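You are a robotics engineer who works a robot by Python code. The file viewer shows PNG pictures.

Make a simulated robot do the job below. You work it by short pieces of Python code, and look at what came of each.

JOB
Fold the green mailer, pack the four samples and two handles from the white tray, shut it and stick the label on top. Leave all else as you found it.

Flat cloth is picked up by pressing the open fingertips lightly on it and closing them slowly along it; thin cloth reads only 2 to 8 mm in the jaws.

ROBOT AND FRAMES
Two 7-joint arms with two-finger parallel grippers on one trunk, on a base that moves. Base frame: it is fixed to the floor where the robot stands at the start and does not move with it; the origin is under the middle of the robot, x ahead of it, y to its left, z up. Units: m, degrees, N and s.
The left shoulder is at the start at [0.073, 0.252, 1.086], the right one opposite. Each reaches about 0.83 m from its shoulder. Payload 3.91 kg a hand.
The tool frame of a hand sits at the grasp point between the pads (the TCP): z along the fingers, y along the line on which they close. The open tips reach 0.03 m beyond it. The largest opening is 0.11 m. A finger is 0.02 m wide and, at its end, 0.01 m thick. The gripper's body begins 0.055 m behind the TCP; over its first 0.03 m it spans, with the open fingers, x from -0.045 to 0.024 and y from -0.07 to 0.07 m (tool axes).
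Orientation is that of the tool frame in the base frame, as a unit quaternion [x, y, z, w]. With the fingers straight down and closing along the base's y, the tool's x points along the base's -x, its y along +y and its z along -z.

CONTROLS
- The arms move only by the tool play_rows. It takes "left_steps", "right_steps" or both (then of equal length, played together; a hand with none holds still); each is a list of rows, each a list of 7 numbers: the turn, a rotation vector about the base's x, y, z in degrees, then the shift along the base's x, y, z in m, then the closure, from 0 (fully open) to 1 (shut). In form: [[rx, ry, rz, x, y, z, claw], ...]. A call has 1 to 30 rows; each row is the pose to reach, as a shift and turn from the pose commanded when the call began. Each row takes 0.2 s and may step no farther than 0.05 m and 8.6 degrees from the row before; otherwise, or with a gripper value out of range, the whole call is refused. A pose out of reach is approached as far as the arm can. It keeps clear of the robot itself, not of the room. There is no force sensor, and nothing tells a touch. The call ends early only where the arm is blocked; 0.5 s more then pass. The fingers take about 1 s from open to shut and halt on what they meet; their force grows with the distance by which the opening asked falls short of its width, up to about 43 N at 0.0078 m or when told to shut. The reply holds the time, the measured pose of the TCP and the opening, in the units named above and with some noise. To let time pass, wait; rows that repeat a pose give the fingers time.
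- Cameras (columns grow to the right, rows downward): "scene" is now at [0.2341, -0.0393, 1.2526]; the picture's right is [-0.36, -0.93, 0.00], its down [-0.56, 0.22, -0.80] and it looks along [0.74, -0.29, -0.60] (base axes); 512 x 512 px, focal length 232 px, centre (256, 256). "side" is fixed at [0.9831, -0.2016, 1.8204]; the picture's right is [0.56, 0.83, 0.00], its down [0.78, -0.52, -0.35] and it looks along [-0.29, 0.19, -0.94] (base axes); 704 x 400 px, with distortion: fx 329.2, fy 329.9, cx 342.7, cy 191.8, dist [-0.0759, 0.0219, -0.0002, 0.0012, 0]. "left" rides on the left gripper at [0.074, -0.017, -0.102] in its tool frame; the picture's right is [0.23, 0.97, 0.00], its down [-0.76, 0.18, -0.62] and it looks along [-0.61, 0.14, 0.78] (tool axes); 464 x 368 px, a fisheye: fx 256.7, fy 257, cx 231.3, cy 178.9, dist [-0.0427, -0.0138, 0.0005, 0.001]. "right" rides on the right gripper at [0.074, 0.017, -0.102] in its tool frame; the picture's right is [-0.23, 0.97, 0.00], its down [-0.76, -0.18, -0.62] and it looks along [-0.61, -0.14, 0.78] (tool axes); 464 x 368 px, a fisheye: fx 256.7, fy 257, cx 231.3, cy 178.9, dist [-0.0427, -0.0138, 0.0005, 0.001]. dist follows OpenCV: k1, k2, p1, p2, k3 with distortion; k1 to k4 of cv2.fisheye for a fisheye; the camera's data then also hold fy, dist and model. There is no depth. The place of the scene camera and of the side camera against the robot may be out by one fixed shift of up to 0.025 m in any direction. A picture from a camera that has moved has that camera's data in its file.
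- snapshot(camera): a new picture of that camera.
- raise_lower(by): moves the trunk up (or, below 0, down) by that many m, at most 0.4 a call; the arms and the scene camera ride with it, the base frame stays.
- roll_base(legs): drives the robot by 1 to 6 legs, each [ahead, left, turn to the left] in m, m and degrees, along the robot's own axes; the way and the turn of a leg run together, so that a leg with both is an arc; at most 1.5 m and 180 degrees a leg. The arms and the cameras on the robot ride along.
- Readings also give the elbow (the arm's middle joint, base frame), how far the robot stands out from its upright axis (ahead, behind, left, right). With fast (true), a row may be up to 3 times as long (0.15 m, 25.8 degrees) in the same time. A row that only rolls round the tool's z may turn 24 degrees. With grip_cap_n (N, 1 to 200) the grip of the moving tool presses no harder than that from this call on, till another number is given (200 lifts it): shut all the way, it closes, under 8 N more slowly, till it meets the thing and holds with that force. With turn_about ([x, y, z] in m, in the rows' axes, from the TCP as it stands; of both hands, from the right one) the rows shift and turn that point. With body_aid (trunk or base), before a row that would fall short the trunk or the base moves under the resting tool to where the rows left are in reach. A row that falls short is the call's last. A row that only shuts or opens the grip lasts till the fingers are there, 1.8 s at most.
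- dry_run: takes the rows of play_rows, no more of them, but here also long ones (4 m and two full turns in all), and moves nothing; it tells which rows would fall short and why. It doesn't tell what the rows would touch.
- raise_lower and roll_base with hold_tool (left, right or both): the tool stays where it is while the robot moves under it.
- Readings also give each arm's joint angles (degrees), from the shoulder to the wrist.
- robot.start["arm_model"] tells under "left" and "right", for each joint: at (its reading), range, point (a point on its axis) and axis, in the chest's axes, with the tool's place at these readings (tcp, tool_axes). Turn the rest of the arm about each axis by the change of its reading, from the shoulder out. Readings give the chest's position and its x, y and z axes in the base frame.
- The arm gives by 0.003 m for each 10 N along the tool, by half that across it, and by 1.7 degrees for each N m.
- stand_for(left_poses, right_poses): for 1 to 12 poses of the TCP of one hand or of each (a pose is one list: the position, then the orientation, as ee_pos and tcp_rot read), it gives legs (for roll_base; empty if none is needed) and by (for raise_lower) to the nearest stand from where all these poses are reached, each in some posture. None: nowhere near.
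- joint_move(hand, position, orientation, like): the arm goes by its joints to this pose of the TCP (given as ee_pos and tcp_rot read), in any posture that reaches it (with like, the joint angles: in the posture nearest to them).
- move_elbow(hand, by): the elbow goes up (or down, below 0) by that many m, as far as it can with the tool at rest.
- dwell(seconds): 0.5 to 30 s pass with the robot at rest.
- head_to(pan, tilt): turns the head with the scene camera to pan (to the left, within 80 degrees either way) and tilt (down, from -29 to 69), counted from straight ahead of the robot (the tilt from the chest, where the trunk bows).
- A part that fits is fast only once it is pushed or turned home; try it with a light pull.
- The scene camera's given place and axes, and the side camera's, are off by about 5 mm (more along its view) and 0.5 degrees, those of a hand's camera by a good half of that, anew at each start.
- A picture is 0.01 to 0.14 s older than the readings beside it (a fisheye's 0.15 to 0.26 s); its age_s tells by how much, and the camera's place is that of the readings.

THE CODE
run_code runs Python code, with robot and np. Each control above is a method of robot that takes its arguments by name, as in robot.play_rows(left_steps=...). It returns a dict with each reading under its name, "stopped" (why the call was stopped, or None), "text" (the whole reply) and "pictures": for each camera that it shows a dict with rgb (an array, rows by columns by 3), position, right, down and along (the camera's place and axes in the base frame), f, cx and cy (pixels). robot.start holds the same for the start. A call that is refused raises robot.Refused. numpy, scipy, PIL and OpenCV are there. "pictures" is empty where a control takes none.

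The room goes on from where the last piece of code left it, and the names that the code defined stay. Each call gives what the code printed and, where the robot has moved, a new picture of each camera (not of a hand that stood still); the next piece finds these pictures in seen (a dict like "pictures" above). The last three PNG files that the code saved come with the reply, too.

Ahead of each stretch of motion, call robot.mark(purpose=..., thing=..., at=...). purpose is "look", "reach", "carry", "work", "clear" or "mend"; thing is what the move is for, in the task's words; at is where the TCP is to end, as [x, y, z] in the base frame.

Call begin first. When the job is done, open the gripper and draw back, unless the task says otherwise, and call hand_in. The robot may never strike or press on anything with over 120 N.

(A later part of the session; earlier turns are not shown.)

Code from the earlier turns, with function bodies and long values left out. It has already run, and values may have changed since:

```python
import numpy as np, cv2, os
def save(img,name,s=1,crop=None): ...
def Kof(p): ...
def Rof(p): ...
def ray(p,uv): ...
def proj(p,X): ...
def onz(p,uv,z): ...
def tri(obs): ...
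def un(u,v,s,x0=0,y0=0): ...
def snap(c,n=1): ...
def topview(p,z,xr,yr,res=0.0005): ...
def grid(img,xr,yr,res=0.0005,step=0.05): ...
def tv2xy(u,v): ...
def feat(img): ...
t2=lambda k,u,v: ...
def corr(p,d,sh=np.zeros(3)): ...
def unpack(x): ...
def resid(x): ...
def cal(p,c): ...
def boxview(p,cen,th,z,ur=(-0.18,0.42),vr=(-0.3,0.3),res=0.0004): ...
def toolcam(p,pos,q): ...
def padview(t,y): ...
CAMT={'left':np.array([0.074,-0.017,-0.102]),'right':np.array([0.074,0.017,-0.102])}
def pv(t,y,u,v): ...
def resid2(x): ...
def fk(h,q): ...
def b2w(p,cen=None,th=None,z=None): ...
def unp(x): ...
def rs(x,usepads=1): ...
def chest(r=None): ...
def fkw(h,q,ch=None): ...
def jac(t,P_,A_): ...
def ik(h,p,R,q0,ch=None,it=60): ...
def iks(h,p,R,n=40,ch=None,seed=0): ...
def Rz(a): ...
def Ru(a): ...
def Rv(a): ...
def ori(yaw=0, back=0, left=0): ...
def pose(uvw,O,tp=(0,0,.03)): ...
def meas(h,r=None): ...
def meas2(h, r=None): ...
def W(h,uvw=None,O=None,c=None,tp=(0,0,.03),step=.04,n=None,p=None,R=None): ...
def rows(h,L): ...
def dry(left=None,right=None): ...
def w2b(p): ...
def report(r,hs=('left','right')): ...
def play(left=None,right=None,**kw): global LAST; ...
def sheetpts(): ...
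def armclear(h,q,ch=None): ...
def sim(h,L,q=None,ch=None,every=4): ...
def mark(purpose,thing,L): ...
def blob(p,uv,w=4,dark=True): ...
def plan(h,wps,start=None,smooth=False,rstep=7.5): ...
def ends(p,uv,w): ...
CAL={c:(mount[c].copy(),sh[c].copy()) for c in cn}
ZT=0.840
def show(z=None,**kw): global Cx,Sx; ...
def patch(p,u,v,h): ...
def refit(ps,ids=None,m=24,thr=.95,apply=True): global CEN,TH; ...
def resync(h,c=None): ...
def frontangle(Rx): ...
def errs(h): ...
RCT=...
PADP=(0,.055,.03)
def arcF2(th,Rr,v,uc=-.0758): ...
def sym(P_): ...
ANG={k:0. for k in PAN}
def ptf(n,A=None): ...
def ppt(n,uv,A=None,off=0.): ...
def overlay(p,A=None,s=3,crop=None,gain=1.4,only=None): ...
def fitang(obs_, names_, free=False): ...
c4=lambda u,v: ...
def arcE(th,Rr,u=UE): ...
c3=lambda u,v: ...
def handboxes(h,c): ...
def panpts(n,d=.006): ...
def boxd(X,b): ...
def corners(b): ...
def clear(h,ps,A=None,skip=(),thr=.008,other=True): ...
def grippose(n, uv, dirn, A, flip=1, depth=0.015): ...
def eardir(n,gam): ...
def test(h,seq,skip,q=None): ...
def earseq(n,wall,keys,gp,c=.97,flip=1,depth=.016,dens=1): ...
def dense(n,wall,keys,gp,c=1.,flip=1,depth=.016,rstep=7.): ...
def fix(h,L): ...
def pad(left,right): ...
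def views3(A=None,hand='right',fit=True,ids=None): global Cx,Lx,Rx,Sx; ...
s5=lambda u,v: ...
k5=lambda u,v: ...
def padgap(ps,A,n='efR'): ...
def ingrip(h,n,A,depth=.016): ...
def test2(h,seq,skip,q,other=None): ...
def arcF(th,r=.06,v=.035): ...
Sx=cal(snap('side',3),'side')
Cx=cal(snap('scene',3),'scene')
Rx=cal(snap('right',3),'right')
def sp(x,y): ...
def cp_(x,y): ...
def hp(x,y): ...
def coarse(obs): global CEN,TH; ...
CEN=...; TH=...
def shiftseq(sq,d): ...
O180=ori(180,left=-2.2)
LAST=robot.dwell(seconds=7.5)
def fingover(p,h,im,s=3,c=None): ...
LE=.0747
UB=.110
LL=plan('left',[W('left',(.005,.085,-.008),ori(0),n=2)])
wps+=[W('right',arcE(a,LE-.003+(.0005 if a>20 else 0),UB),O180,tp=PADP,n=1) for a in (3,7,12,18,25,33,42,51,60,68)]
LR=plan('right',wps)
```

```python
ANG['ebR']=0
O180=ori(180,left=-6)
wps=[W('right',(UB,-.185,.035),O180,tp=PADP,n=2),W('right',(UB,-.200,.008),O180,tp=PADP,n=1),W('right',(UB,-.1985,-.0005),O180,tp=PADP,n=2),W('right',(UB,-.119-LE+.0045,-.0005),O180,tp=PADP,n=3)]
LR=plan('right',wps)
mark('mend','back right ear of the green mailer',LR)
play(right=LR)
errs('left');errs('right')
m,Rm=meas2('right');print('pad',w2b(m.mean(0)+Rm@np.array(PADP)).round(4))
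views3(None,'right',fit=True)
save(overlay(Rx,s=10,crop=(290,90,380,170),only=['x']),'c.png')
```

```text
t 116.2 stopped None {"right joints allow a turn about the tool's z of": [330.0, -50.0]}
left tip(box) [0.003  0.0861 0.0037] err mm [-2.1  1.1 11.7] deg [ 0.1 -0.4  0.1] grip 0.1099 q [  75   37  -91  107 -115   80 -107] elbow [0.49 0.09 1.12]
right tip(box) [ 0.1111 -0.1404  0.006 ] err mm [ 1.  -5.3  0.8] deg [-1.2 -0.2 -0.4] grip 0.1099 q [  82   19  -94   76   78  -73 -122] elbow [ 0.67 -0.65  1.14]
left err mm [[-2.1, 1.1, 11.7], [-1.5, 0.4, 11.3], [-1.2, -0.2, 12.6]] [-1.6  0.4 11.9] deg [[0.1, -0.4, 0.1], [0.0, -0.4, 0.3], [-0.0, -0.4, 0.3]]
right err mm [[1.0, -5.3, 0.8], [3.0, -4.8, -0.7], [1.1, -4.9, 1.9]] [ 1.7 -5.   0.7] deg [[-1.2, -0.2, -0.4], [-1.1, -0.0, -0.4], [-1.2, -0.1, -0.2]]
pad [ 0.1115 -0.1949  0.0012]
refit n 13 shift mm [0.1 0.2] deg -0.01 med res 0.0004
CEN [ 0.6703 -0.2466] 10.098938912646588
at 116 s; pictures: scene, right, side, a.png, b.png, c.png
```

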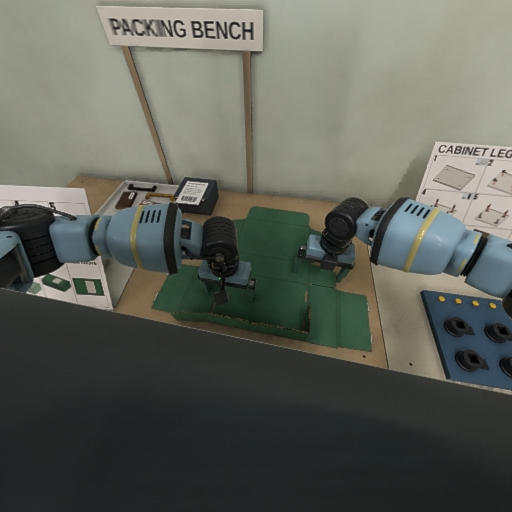

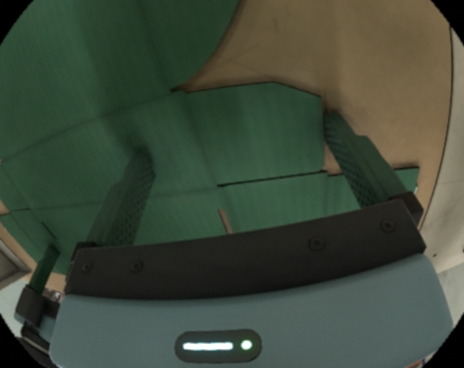

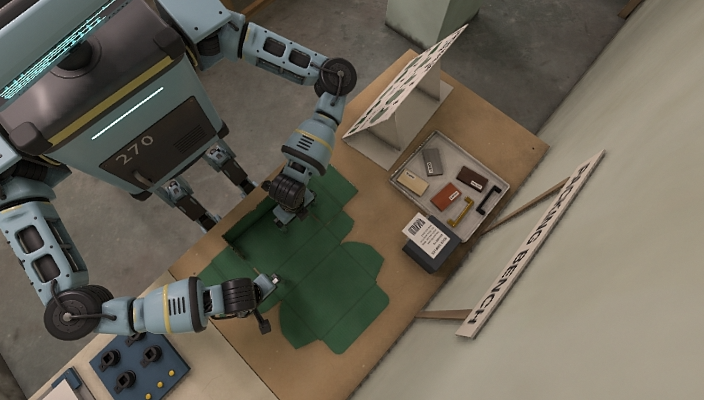

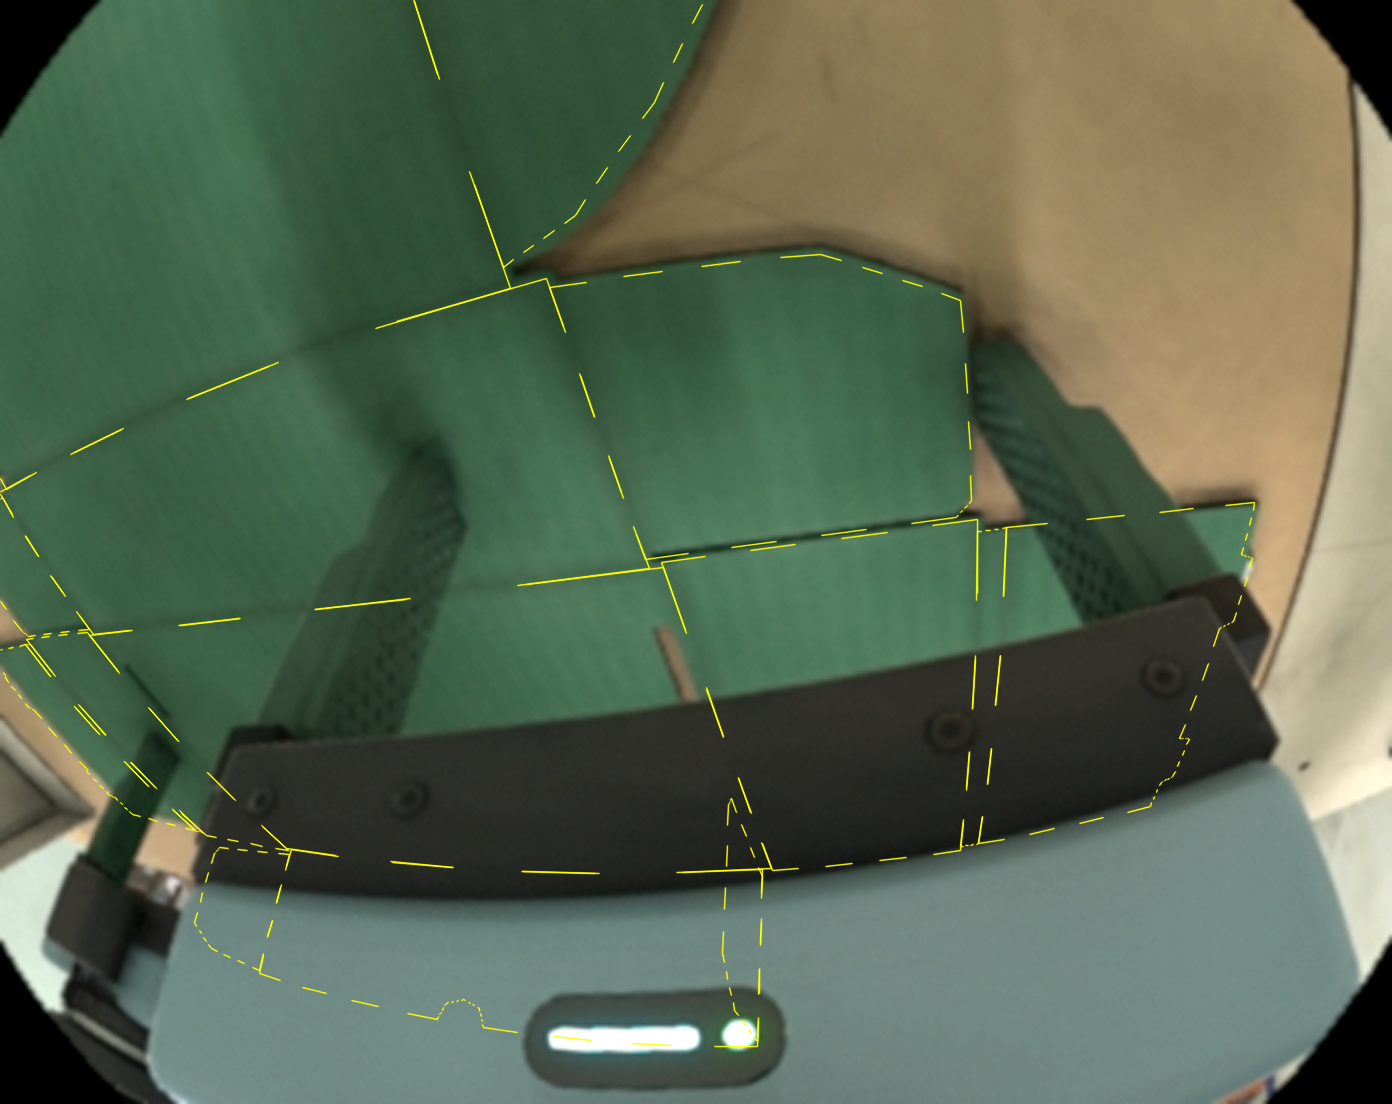

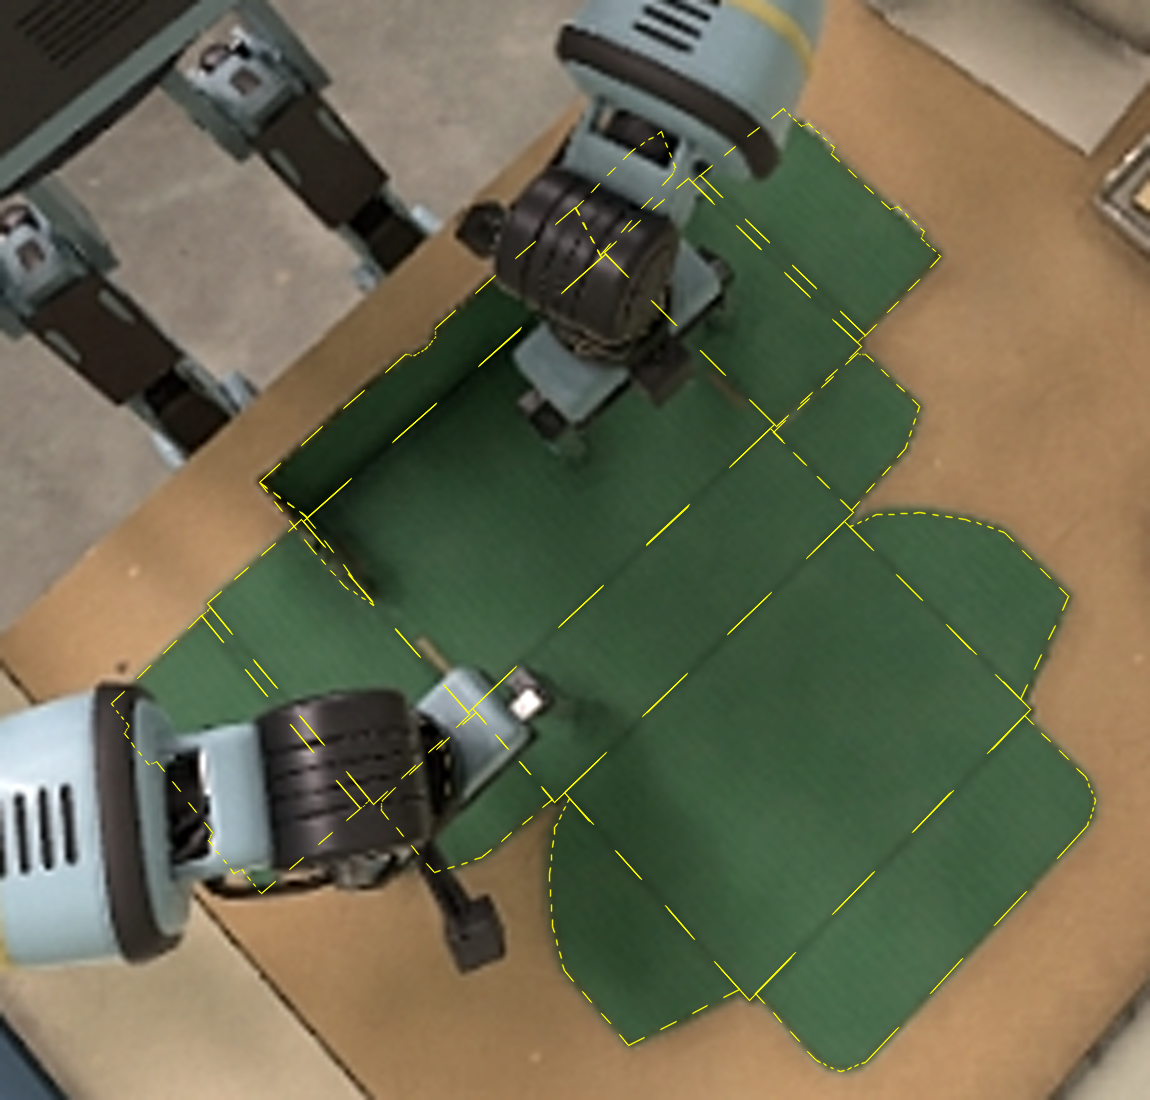

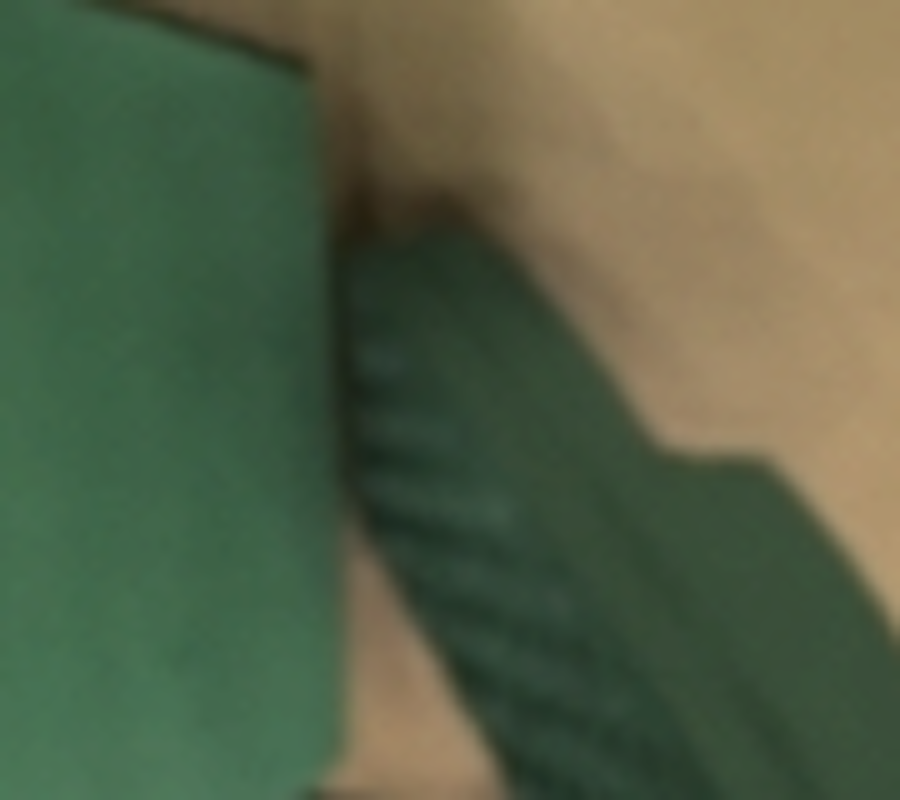

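```python
wps=[W('right',arcE(a,LE-.004,UB),O180,tp=PADP,n=1) for a in (0,1,2.5,4.5,7,10)]
LR=plan('right',wps)
mark('work','back right ear of the green mailer',LR)
play(right=LR)
ANG['ebR']=10
errs('left');errs('right')
m,Rm=meas2('right');print('pad',w2b(m.mean(0)+Rm@np.array(PADP)).round(4))
views3(None,'right',fit=True)
save(overlay(Rx,s=10,crop=(290,90,380,170),only=['x']),'c.png')
```

```text
t 117.7 stopped None {"right joints allow a turn about the tool's z of": [300.0, -50.0]}
left tip(box) [0.0028 0.086  0.0037] err mm [-2.1  1.1 11.7] deg [ 0.1 -0.4  0.1] grip 0.1099 q [  75   37  -91  107 -115   80 -107] elbow [0.49 0.09 1.12]
right tip(box) [ 0.1113 -0.1385  0.0185] err mm [ 1.2 -4.2 -0.7] deg [-0.8 -0.2 -0.1] grip 0.1099 q [  83   20  -93   77   78  -74 -121] elbow [ 0.67 -0.65  1.15]
left err mm [[-2.1, 1.1, 11.7], [-1.4, 0.4, 11.3], [-1.9, -0.3, 12.2]] [-1.8  0.4 11.7] deg [[0.1, -0.4, 0.1], [0.0, -0.4, 0.3], [0.0, -0.3, 0.2]]
right err mm [[1.2, -4.2, -0.7], [1.9, -4.8, -1.1], [0.7, -5.0, 0.5]] [ 1.3 -4.7 -0.4] deg [[-0.8, -0.2, -0.1], [-0.6, -0.0, -0.1], [-0.8, -0.0, -0.1]]
pad [ 0.1113 -0.1938  0.0138]
refit n 13 shift mm [-0.  -0.1] deg 0.01 med res 0.0003
CEN [ 0.6702 -0.2467] 10.110111623235499
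at 118 s; pictures: scene, right, side, a.png, b.png, c.png
```

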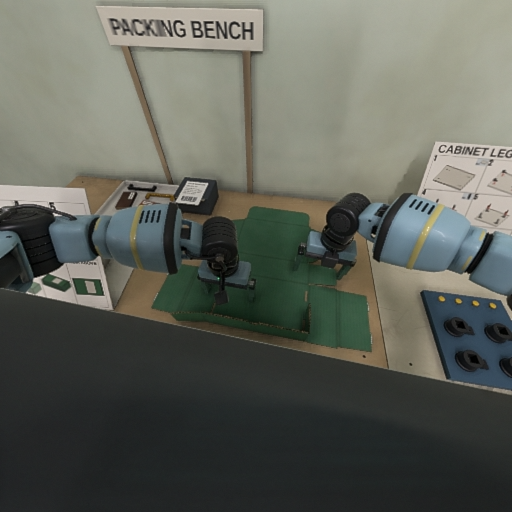

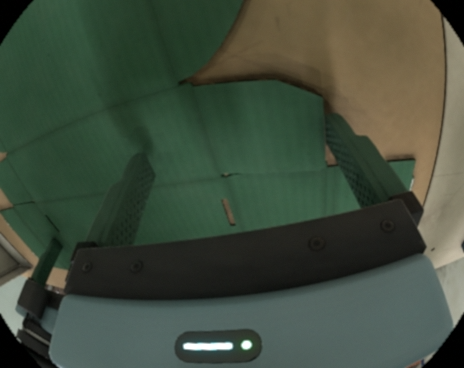

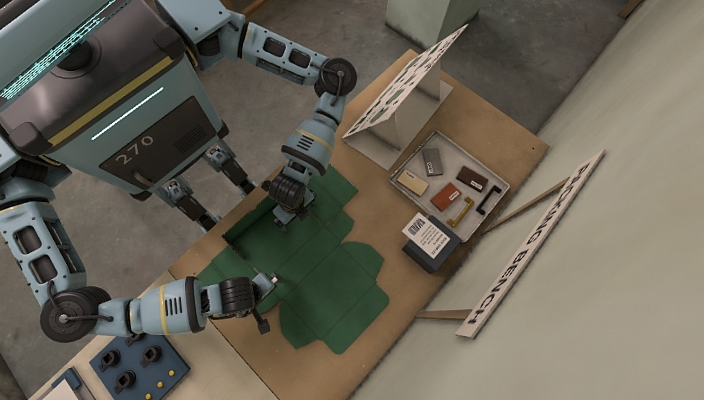

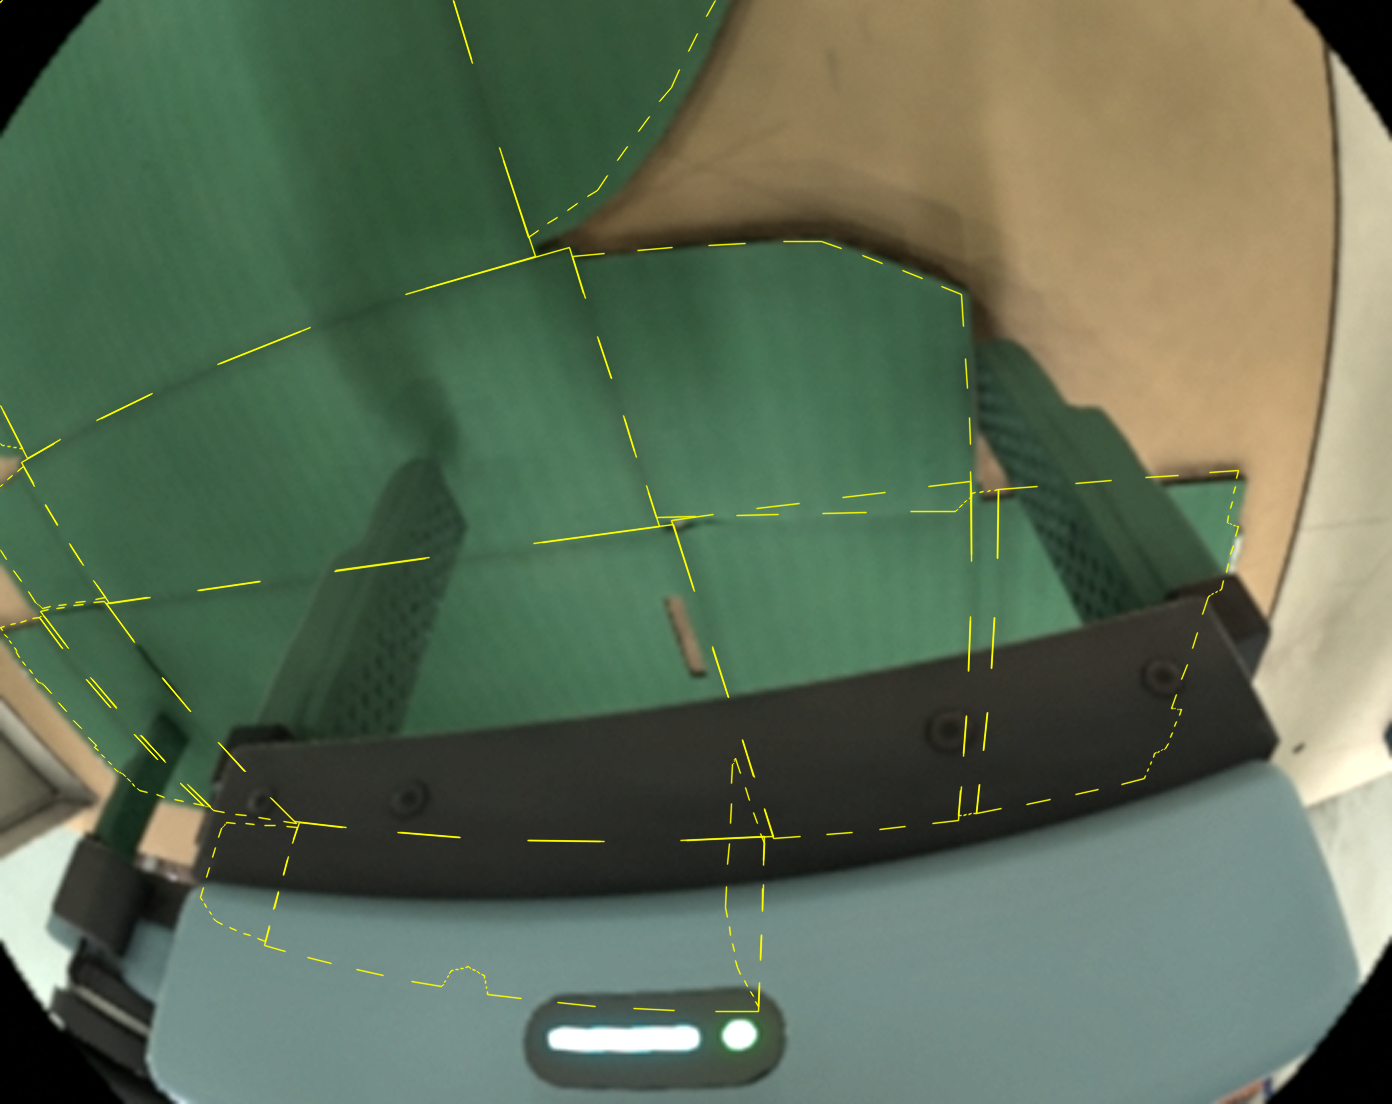

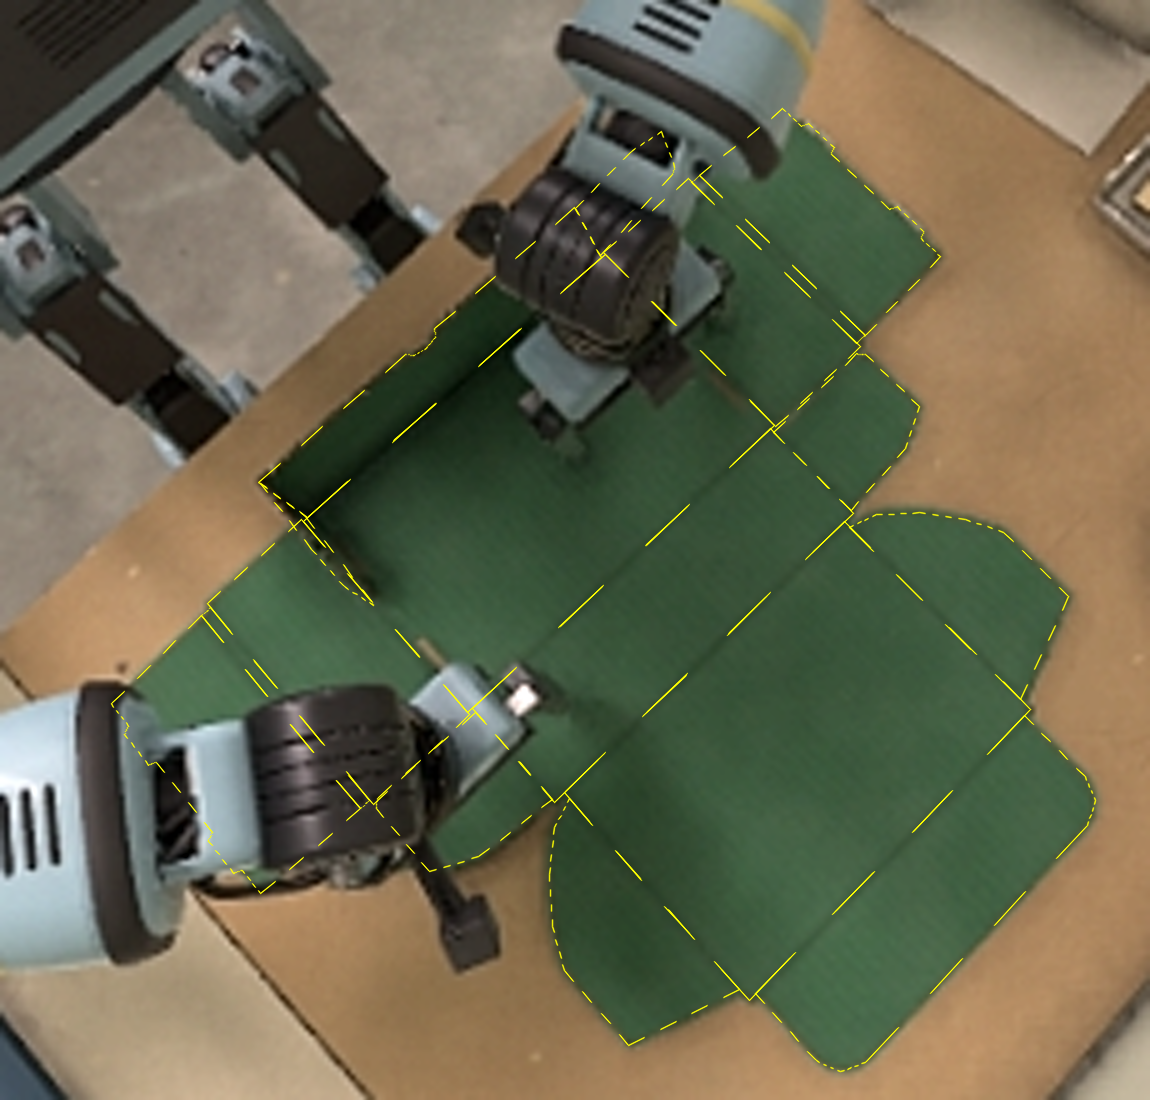

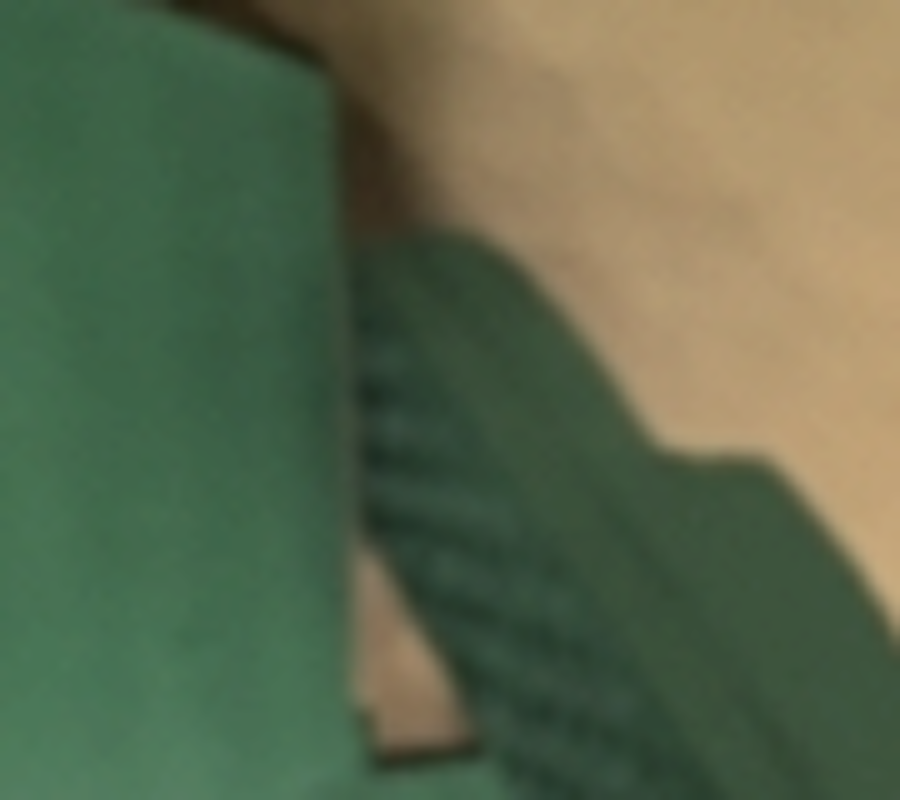

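```python
wps=[W('right',arcE(a,LE-.0035,UB),ori(180,left=l),tp=PADP,n=1) for a,l in ((14,-6),(19,-7),(25,-9),(32,-11),(40,-13),(48,-16),(55,-18),(61,-20),(65,-20))]
LR=plan('right',wps)
mark('work','back right ear of the green mailer',LR)
play(right=LR)
ANG['ebR']=65
errs('left');errs('right')
m,Rm=meas2('right');print('pad',w2b(m.mean(0)+Rm@np.array(PADP)).round(4))
views3(None,'right',fit=True)
save(overlay(Rx,s=10,crop=(290,90,380,170),only=['x']),'b.png')
```

```text
t 119.9 stopped None {"right joints allow a turn about the tool's z of": [300.0, -40.0]}
left tip(box) [0.0029 0.0861 0.0037] err mm [-2.1  1.1 11.7] deg [ 0.1 -0.4  0.1] grip 0.1099 q [  75   37  -91  107 -115   80 -107] elbow [0.49 0.09 1.12]
right tip(box) [ 0.1115 -0.0966  0.0828] err mm [ 1.5  0.8 -1.7] deg [-0.1  0.1 -0.1] grip 0.1099 q [  84   23  -85   83   86  -69 -123] elbow [ 0.68 -0.67  1.16]
left err mm [[-2.1, 1.1, 11.7], [-1.4, 0.4, 11.3], [-2.2, -0.5, 11.8]] [-1.9  0.3 11.6] deg [[0.1, -0.4, 0.1], [0.0, -0.4, 0.3], [-0.0, -0.2, 0.3]]
right err mm [[1.5, 0.8, -1.7], [1.1, -0.4, -0.0], [0.9, 0.4, 0.4]] [ 1.2  0.3 -0.4] deg [[-0.1, 0.1, -0.1], [-0.0, 0.1, 0.0], [-0.1, 0.1, 0.0]]
pad [ 0.1111 -0.1489  0.0654]
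refit n 13 shift mm [0.1 0. ] deg 0.00 med res 0.0001
CEN [ 0.6703 -0.2467] 10.11486516196361
at 120 s; pictures: scene, right, side, a.png, c.png, b.png
```

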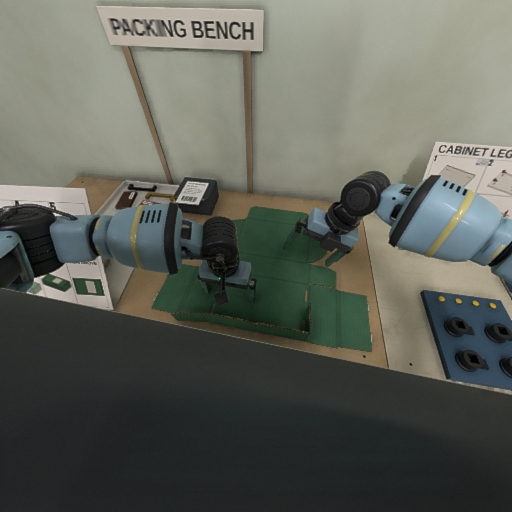

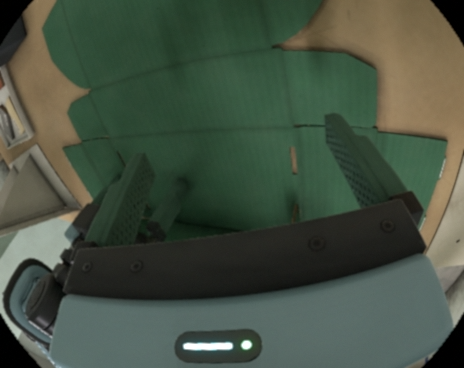

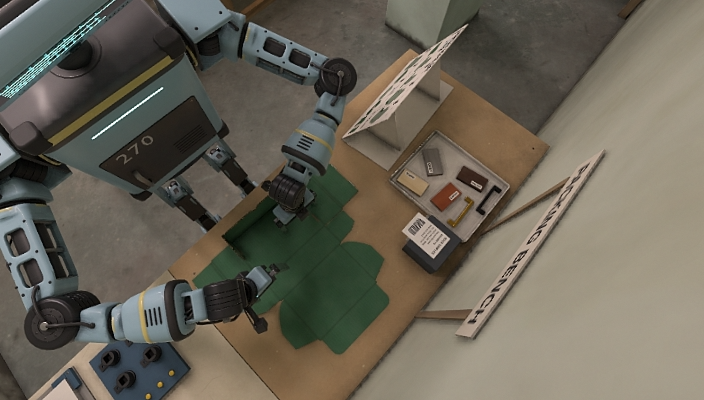

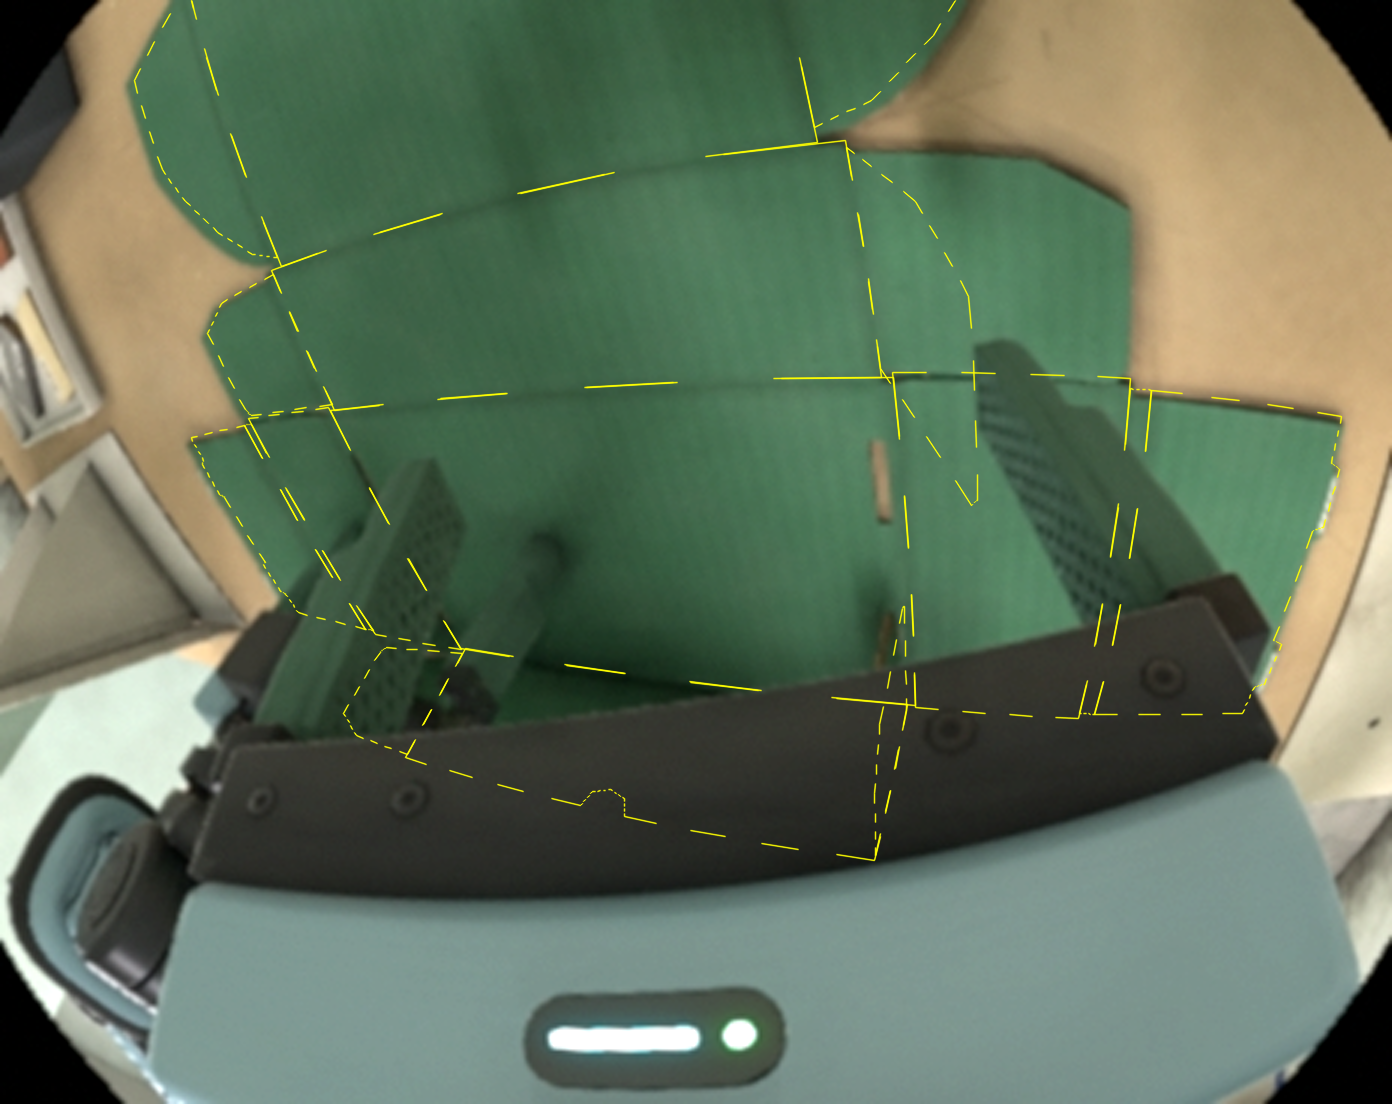

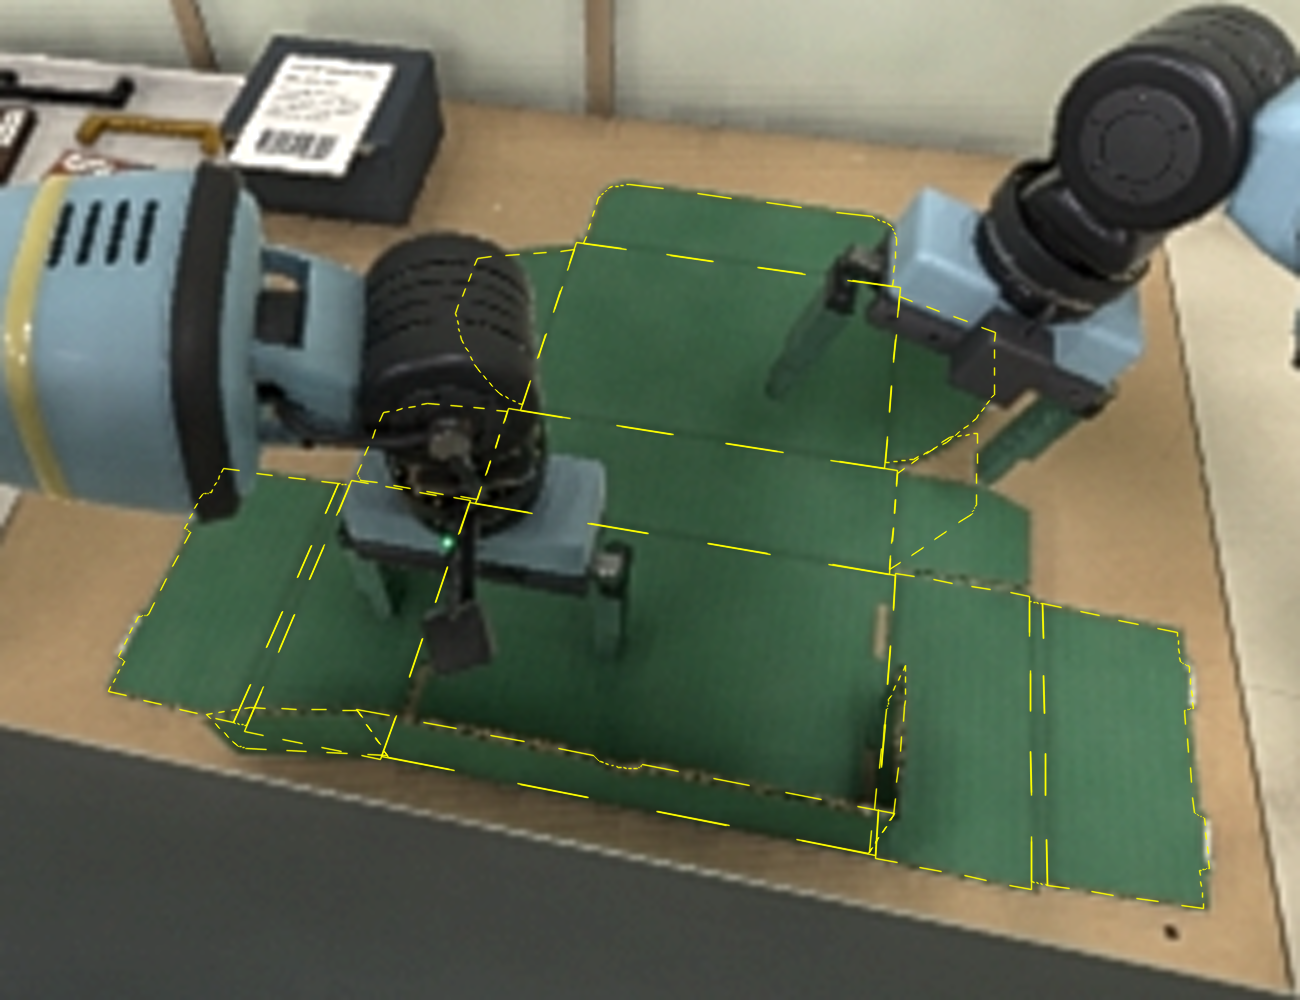

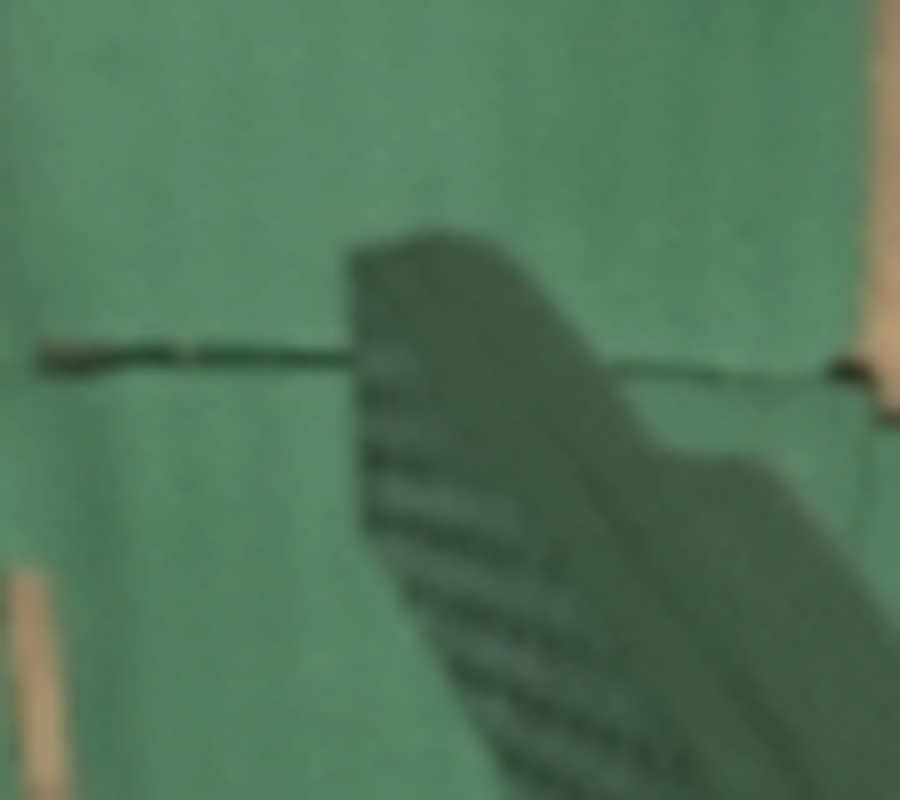

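```python
ANG['ebR']=2
ims=[]
for a in (0,3,6):
    A=dict(ANG);A['ebR']=a
    ims.append(np.hstack([overlay(Cx,A,s=12,crop=(300,255,350,300),only=['ebR','outR']),overlay(Rx,A,s=5,crop=(280,35,400,143),only=['ebR','outR'])]))
save(np.vstack(ims),'a.png')
```

```text
at 120 s; pictures: a.png
```

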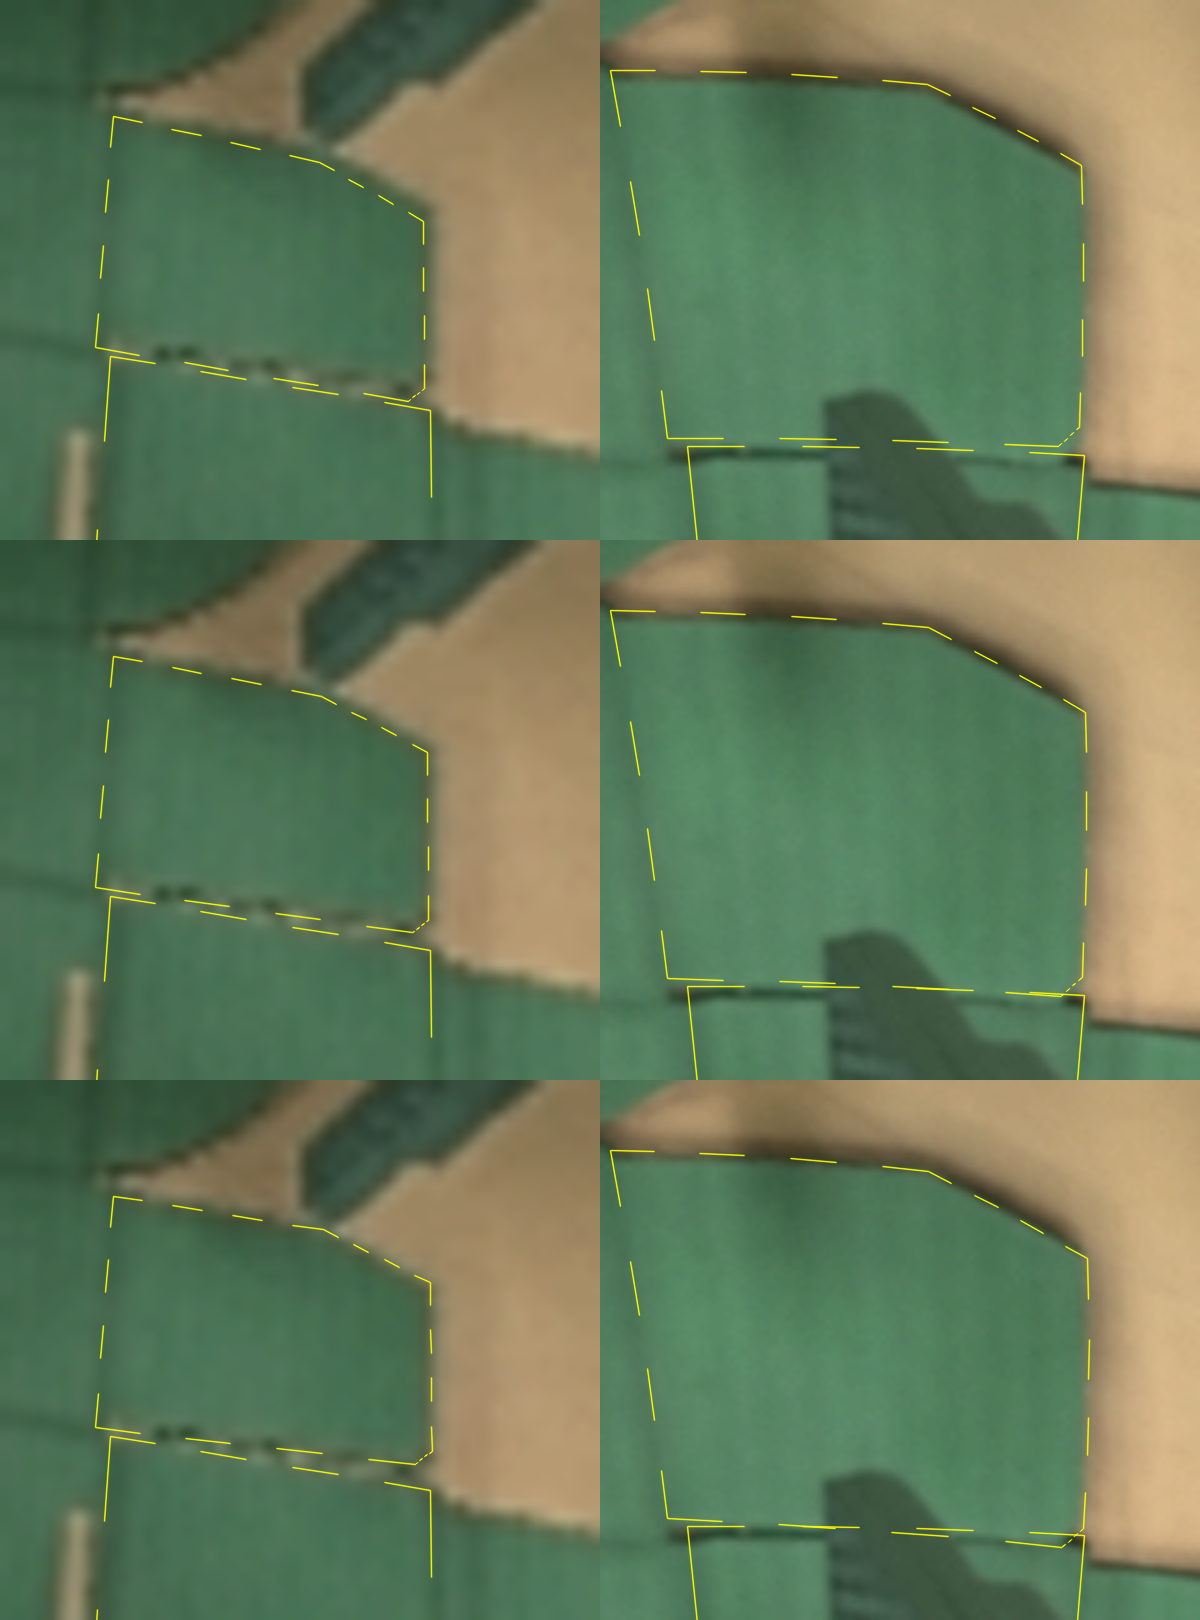

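```python
O180=ori(180,left=-2.2);CPp=(0,.055,.026)
wps=[W('right',(UB,-.185,.036),ori(180,left=-9),tp=PADP,n=2),W('right',(UB,-.201,.009),O180,tp=PADP,n=1),W('right',(UB,-.199,.0005),O180,tp=PADP,n=2),W('right',(UB,-.1918,.0005),O180,tp=PADP,n=2),W('right',(UB,-.1918,.0005),O180,tp=PADP,n=1)]
wps+=[W('right',arcE(a,.0727,UB),ori(180,left=l),tp=CPp,n=1) for a,l in ((4,-2.2),(6.5,-2.2),(10,-2.2),(14,-3),(19,-5),(24,-8),(30,-11))]
LR=plan('right',wps)
mark('mend','back right ear of the green mailer',LR)
play(right=LR)
ANG['ebR']=31
errs('right')
m,Rm=meas2('right');print('pad',w2b(m.mean(0)+Rm@np.array(PADP)).round(4))
views3(None,'right',fit=True)
save(overlay(Rx,s=10,crop=(290,90,380,170),only=['x']),'b.png')
```

```text
t 123.3 stopped None {"right joints allow a turn about the tool's z of": [300.0, -50.0]}
left tip(box) [0.0028 0.0861 0.0037] err mm [-2.1  1.1 11.7] deg [ 0.1 -0.4  0.1] grip 0.1098 q [  75   37  -91  107 -115   80 -108] elbow [0.5  0.09 1.12]
right tip(box) [ 0.1113 -0.1309  0.0444] err mm [ 1.1 -3.3  0.3] deg [-0.7 -0.3 -0. ] grip 0.1099 q [  84   22  -90   80   81  -72 -122] elbow [ 0.68 -0.67  1.15]
right err mm [[1.1, -3.3, 0.3], [1.6, -3.9, -0.1], [-0.3, -3.2, -0.8]] [ 0.8 -3.5 -0.2] deg [[-0.7, -0.3, -0.0], [-0.6, -0.3, -0.1], [-0.8, -0.4, -0.2]]
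pad [ 0.111  -0.1851  0.034 ]
refit n 13 shift mm [ 0.1 -0.3] deg 0.05 med res 0.0003
CEN [ 0.6705 -0.2469] 10.161138163314282
at 123 s; pictures: scene, right, side, a.png, c.png, b.png
```

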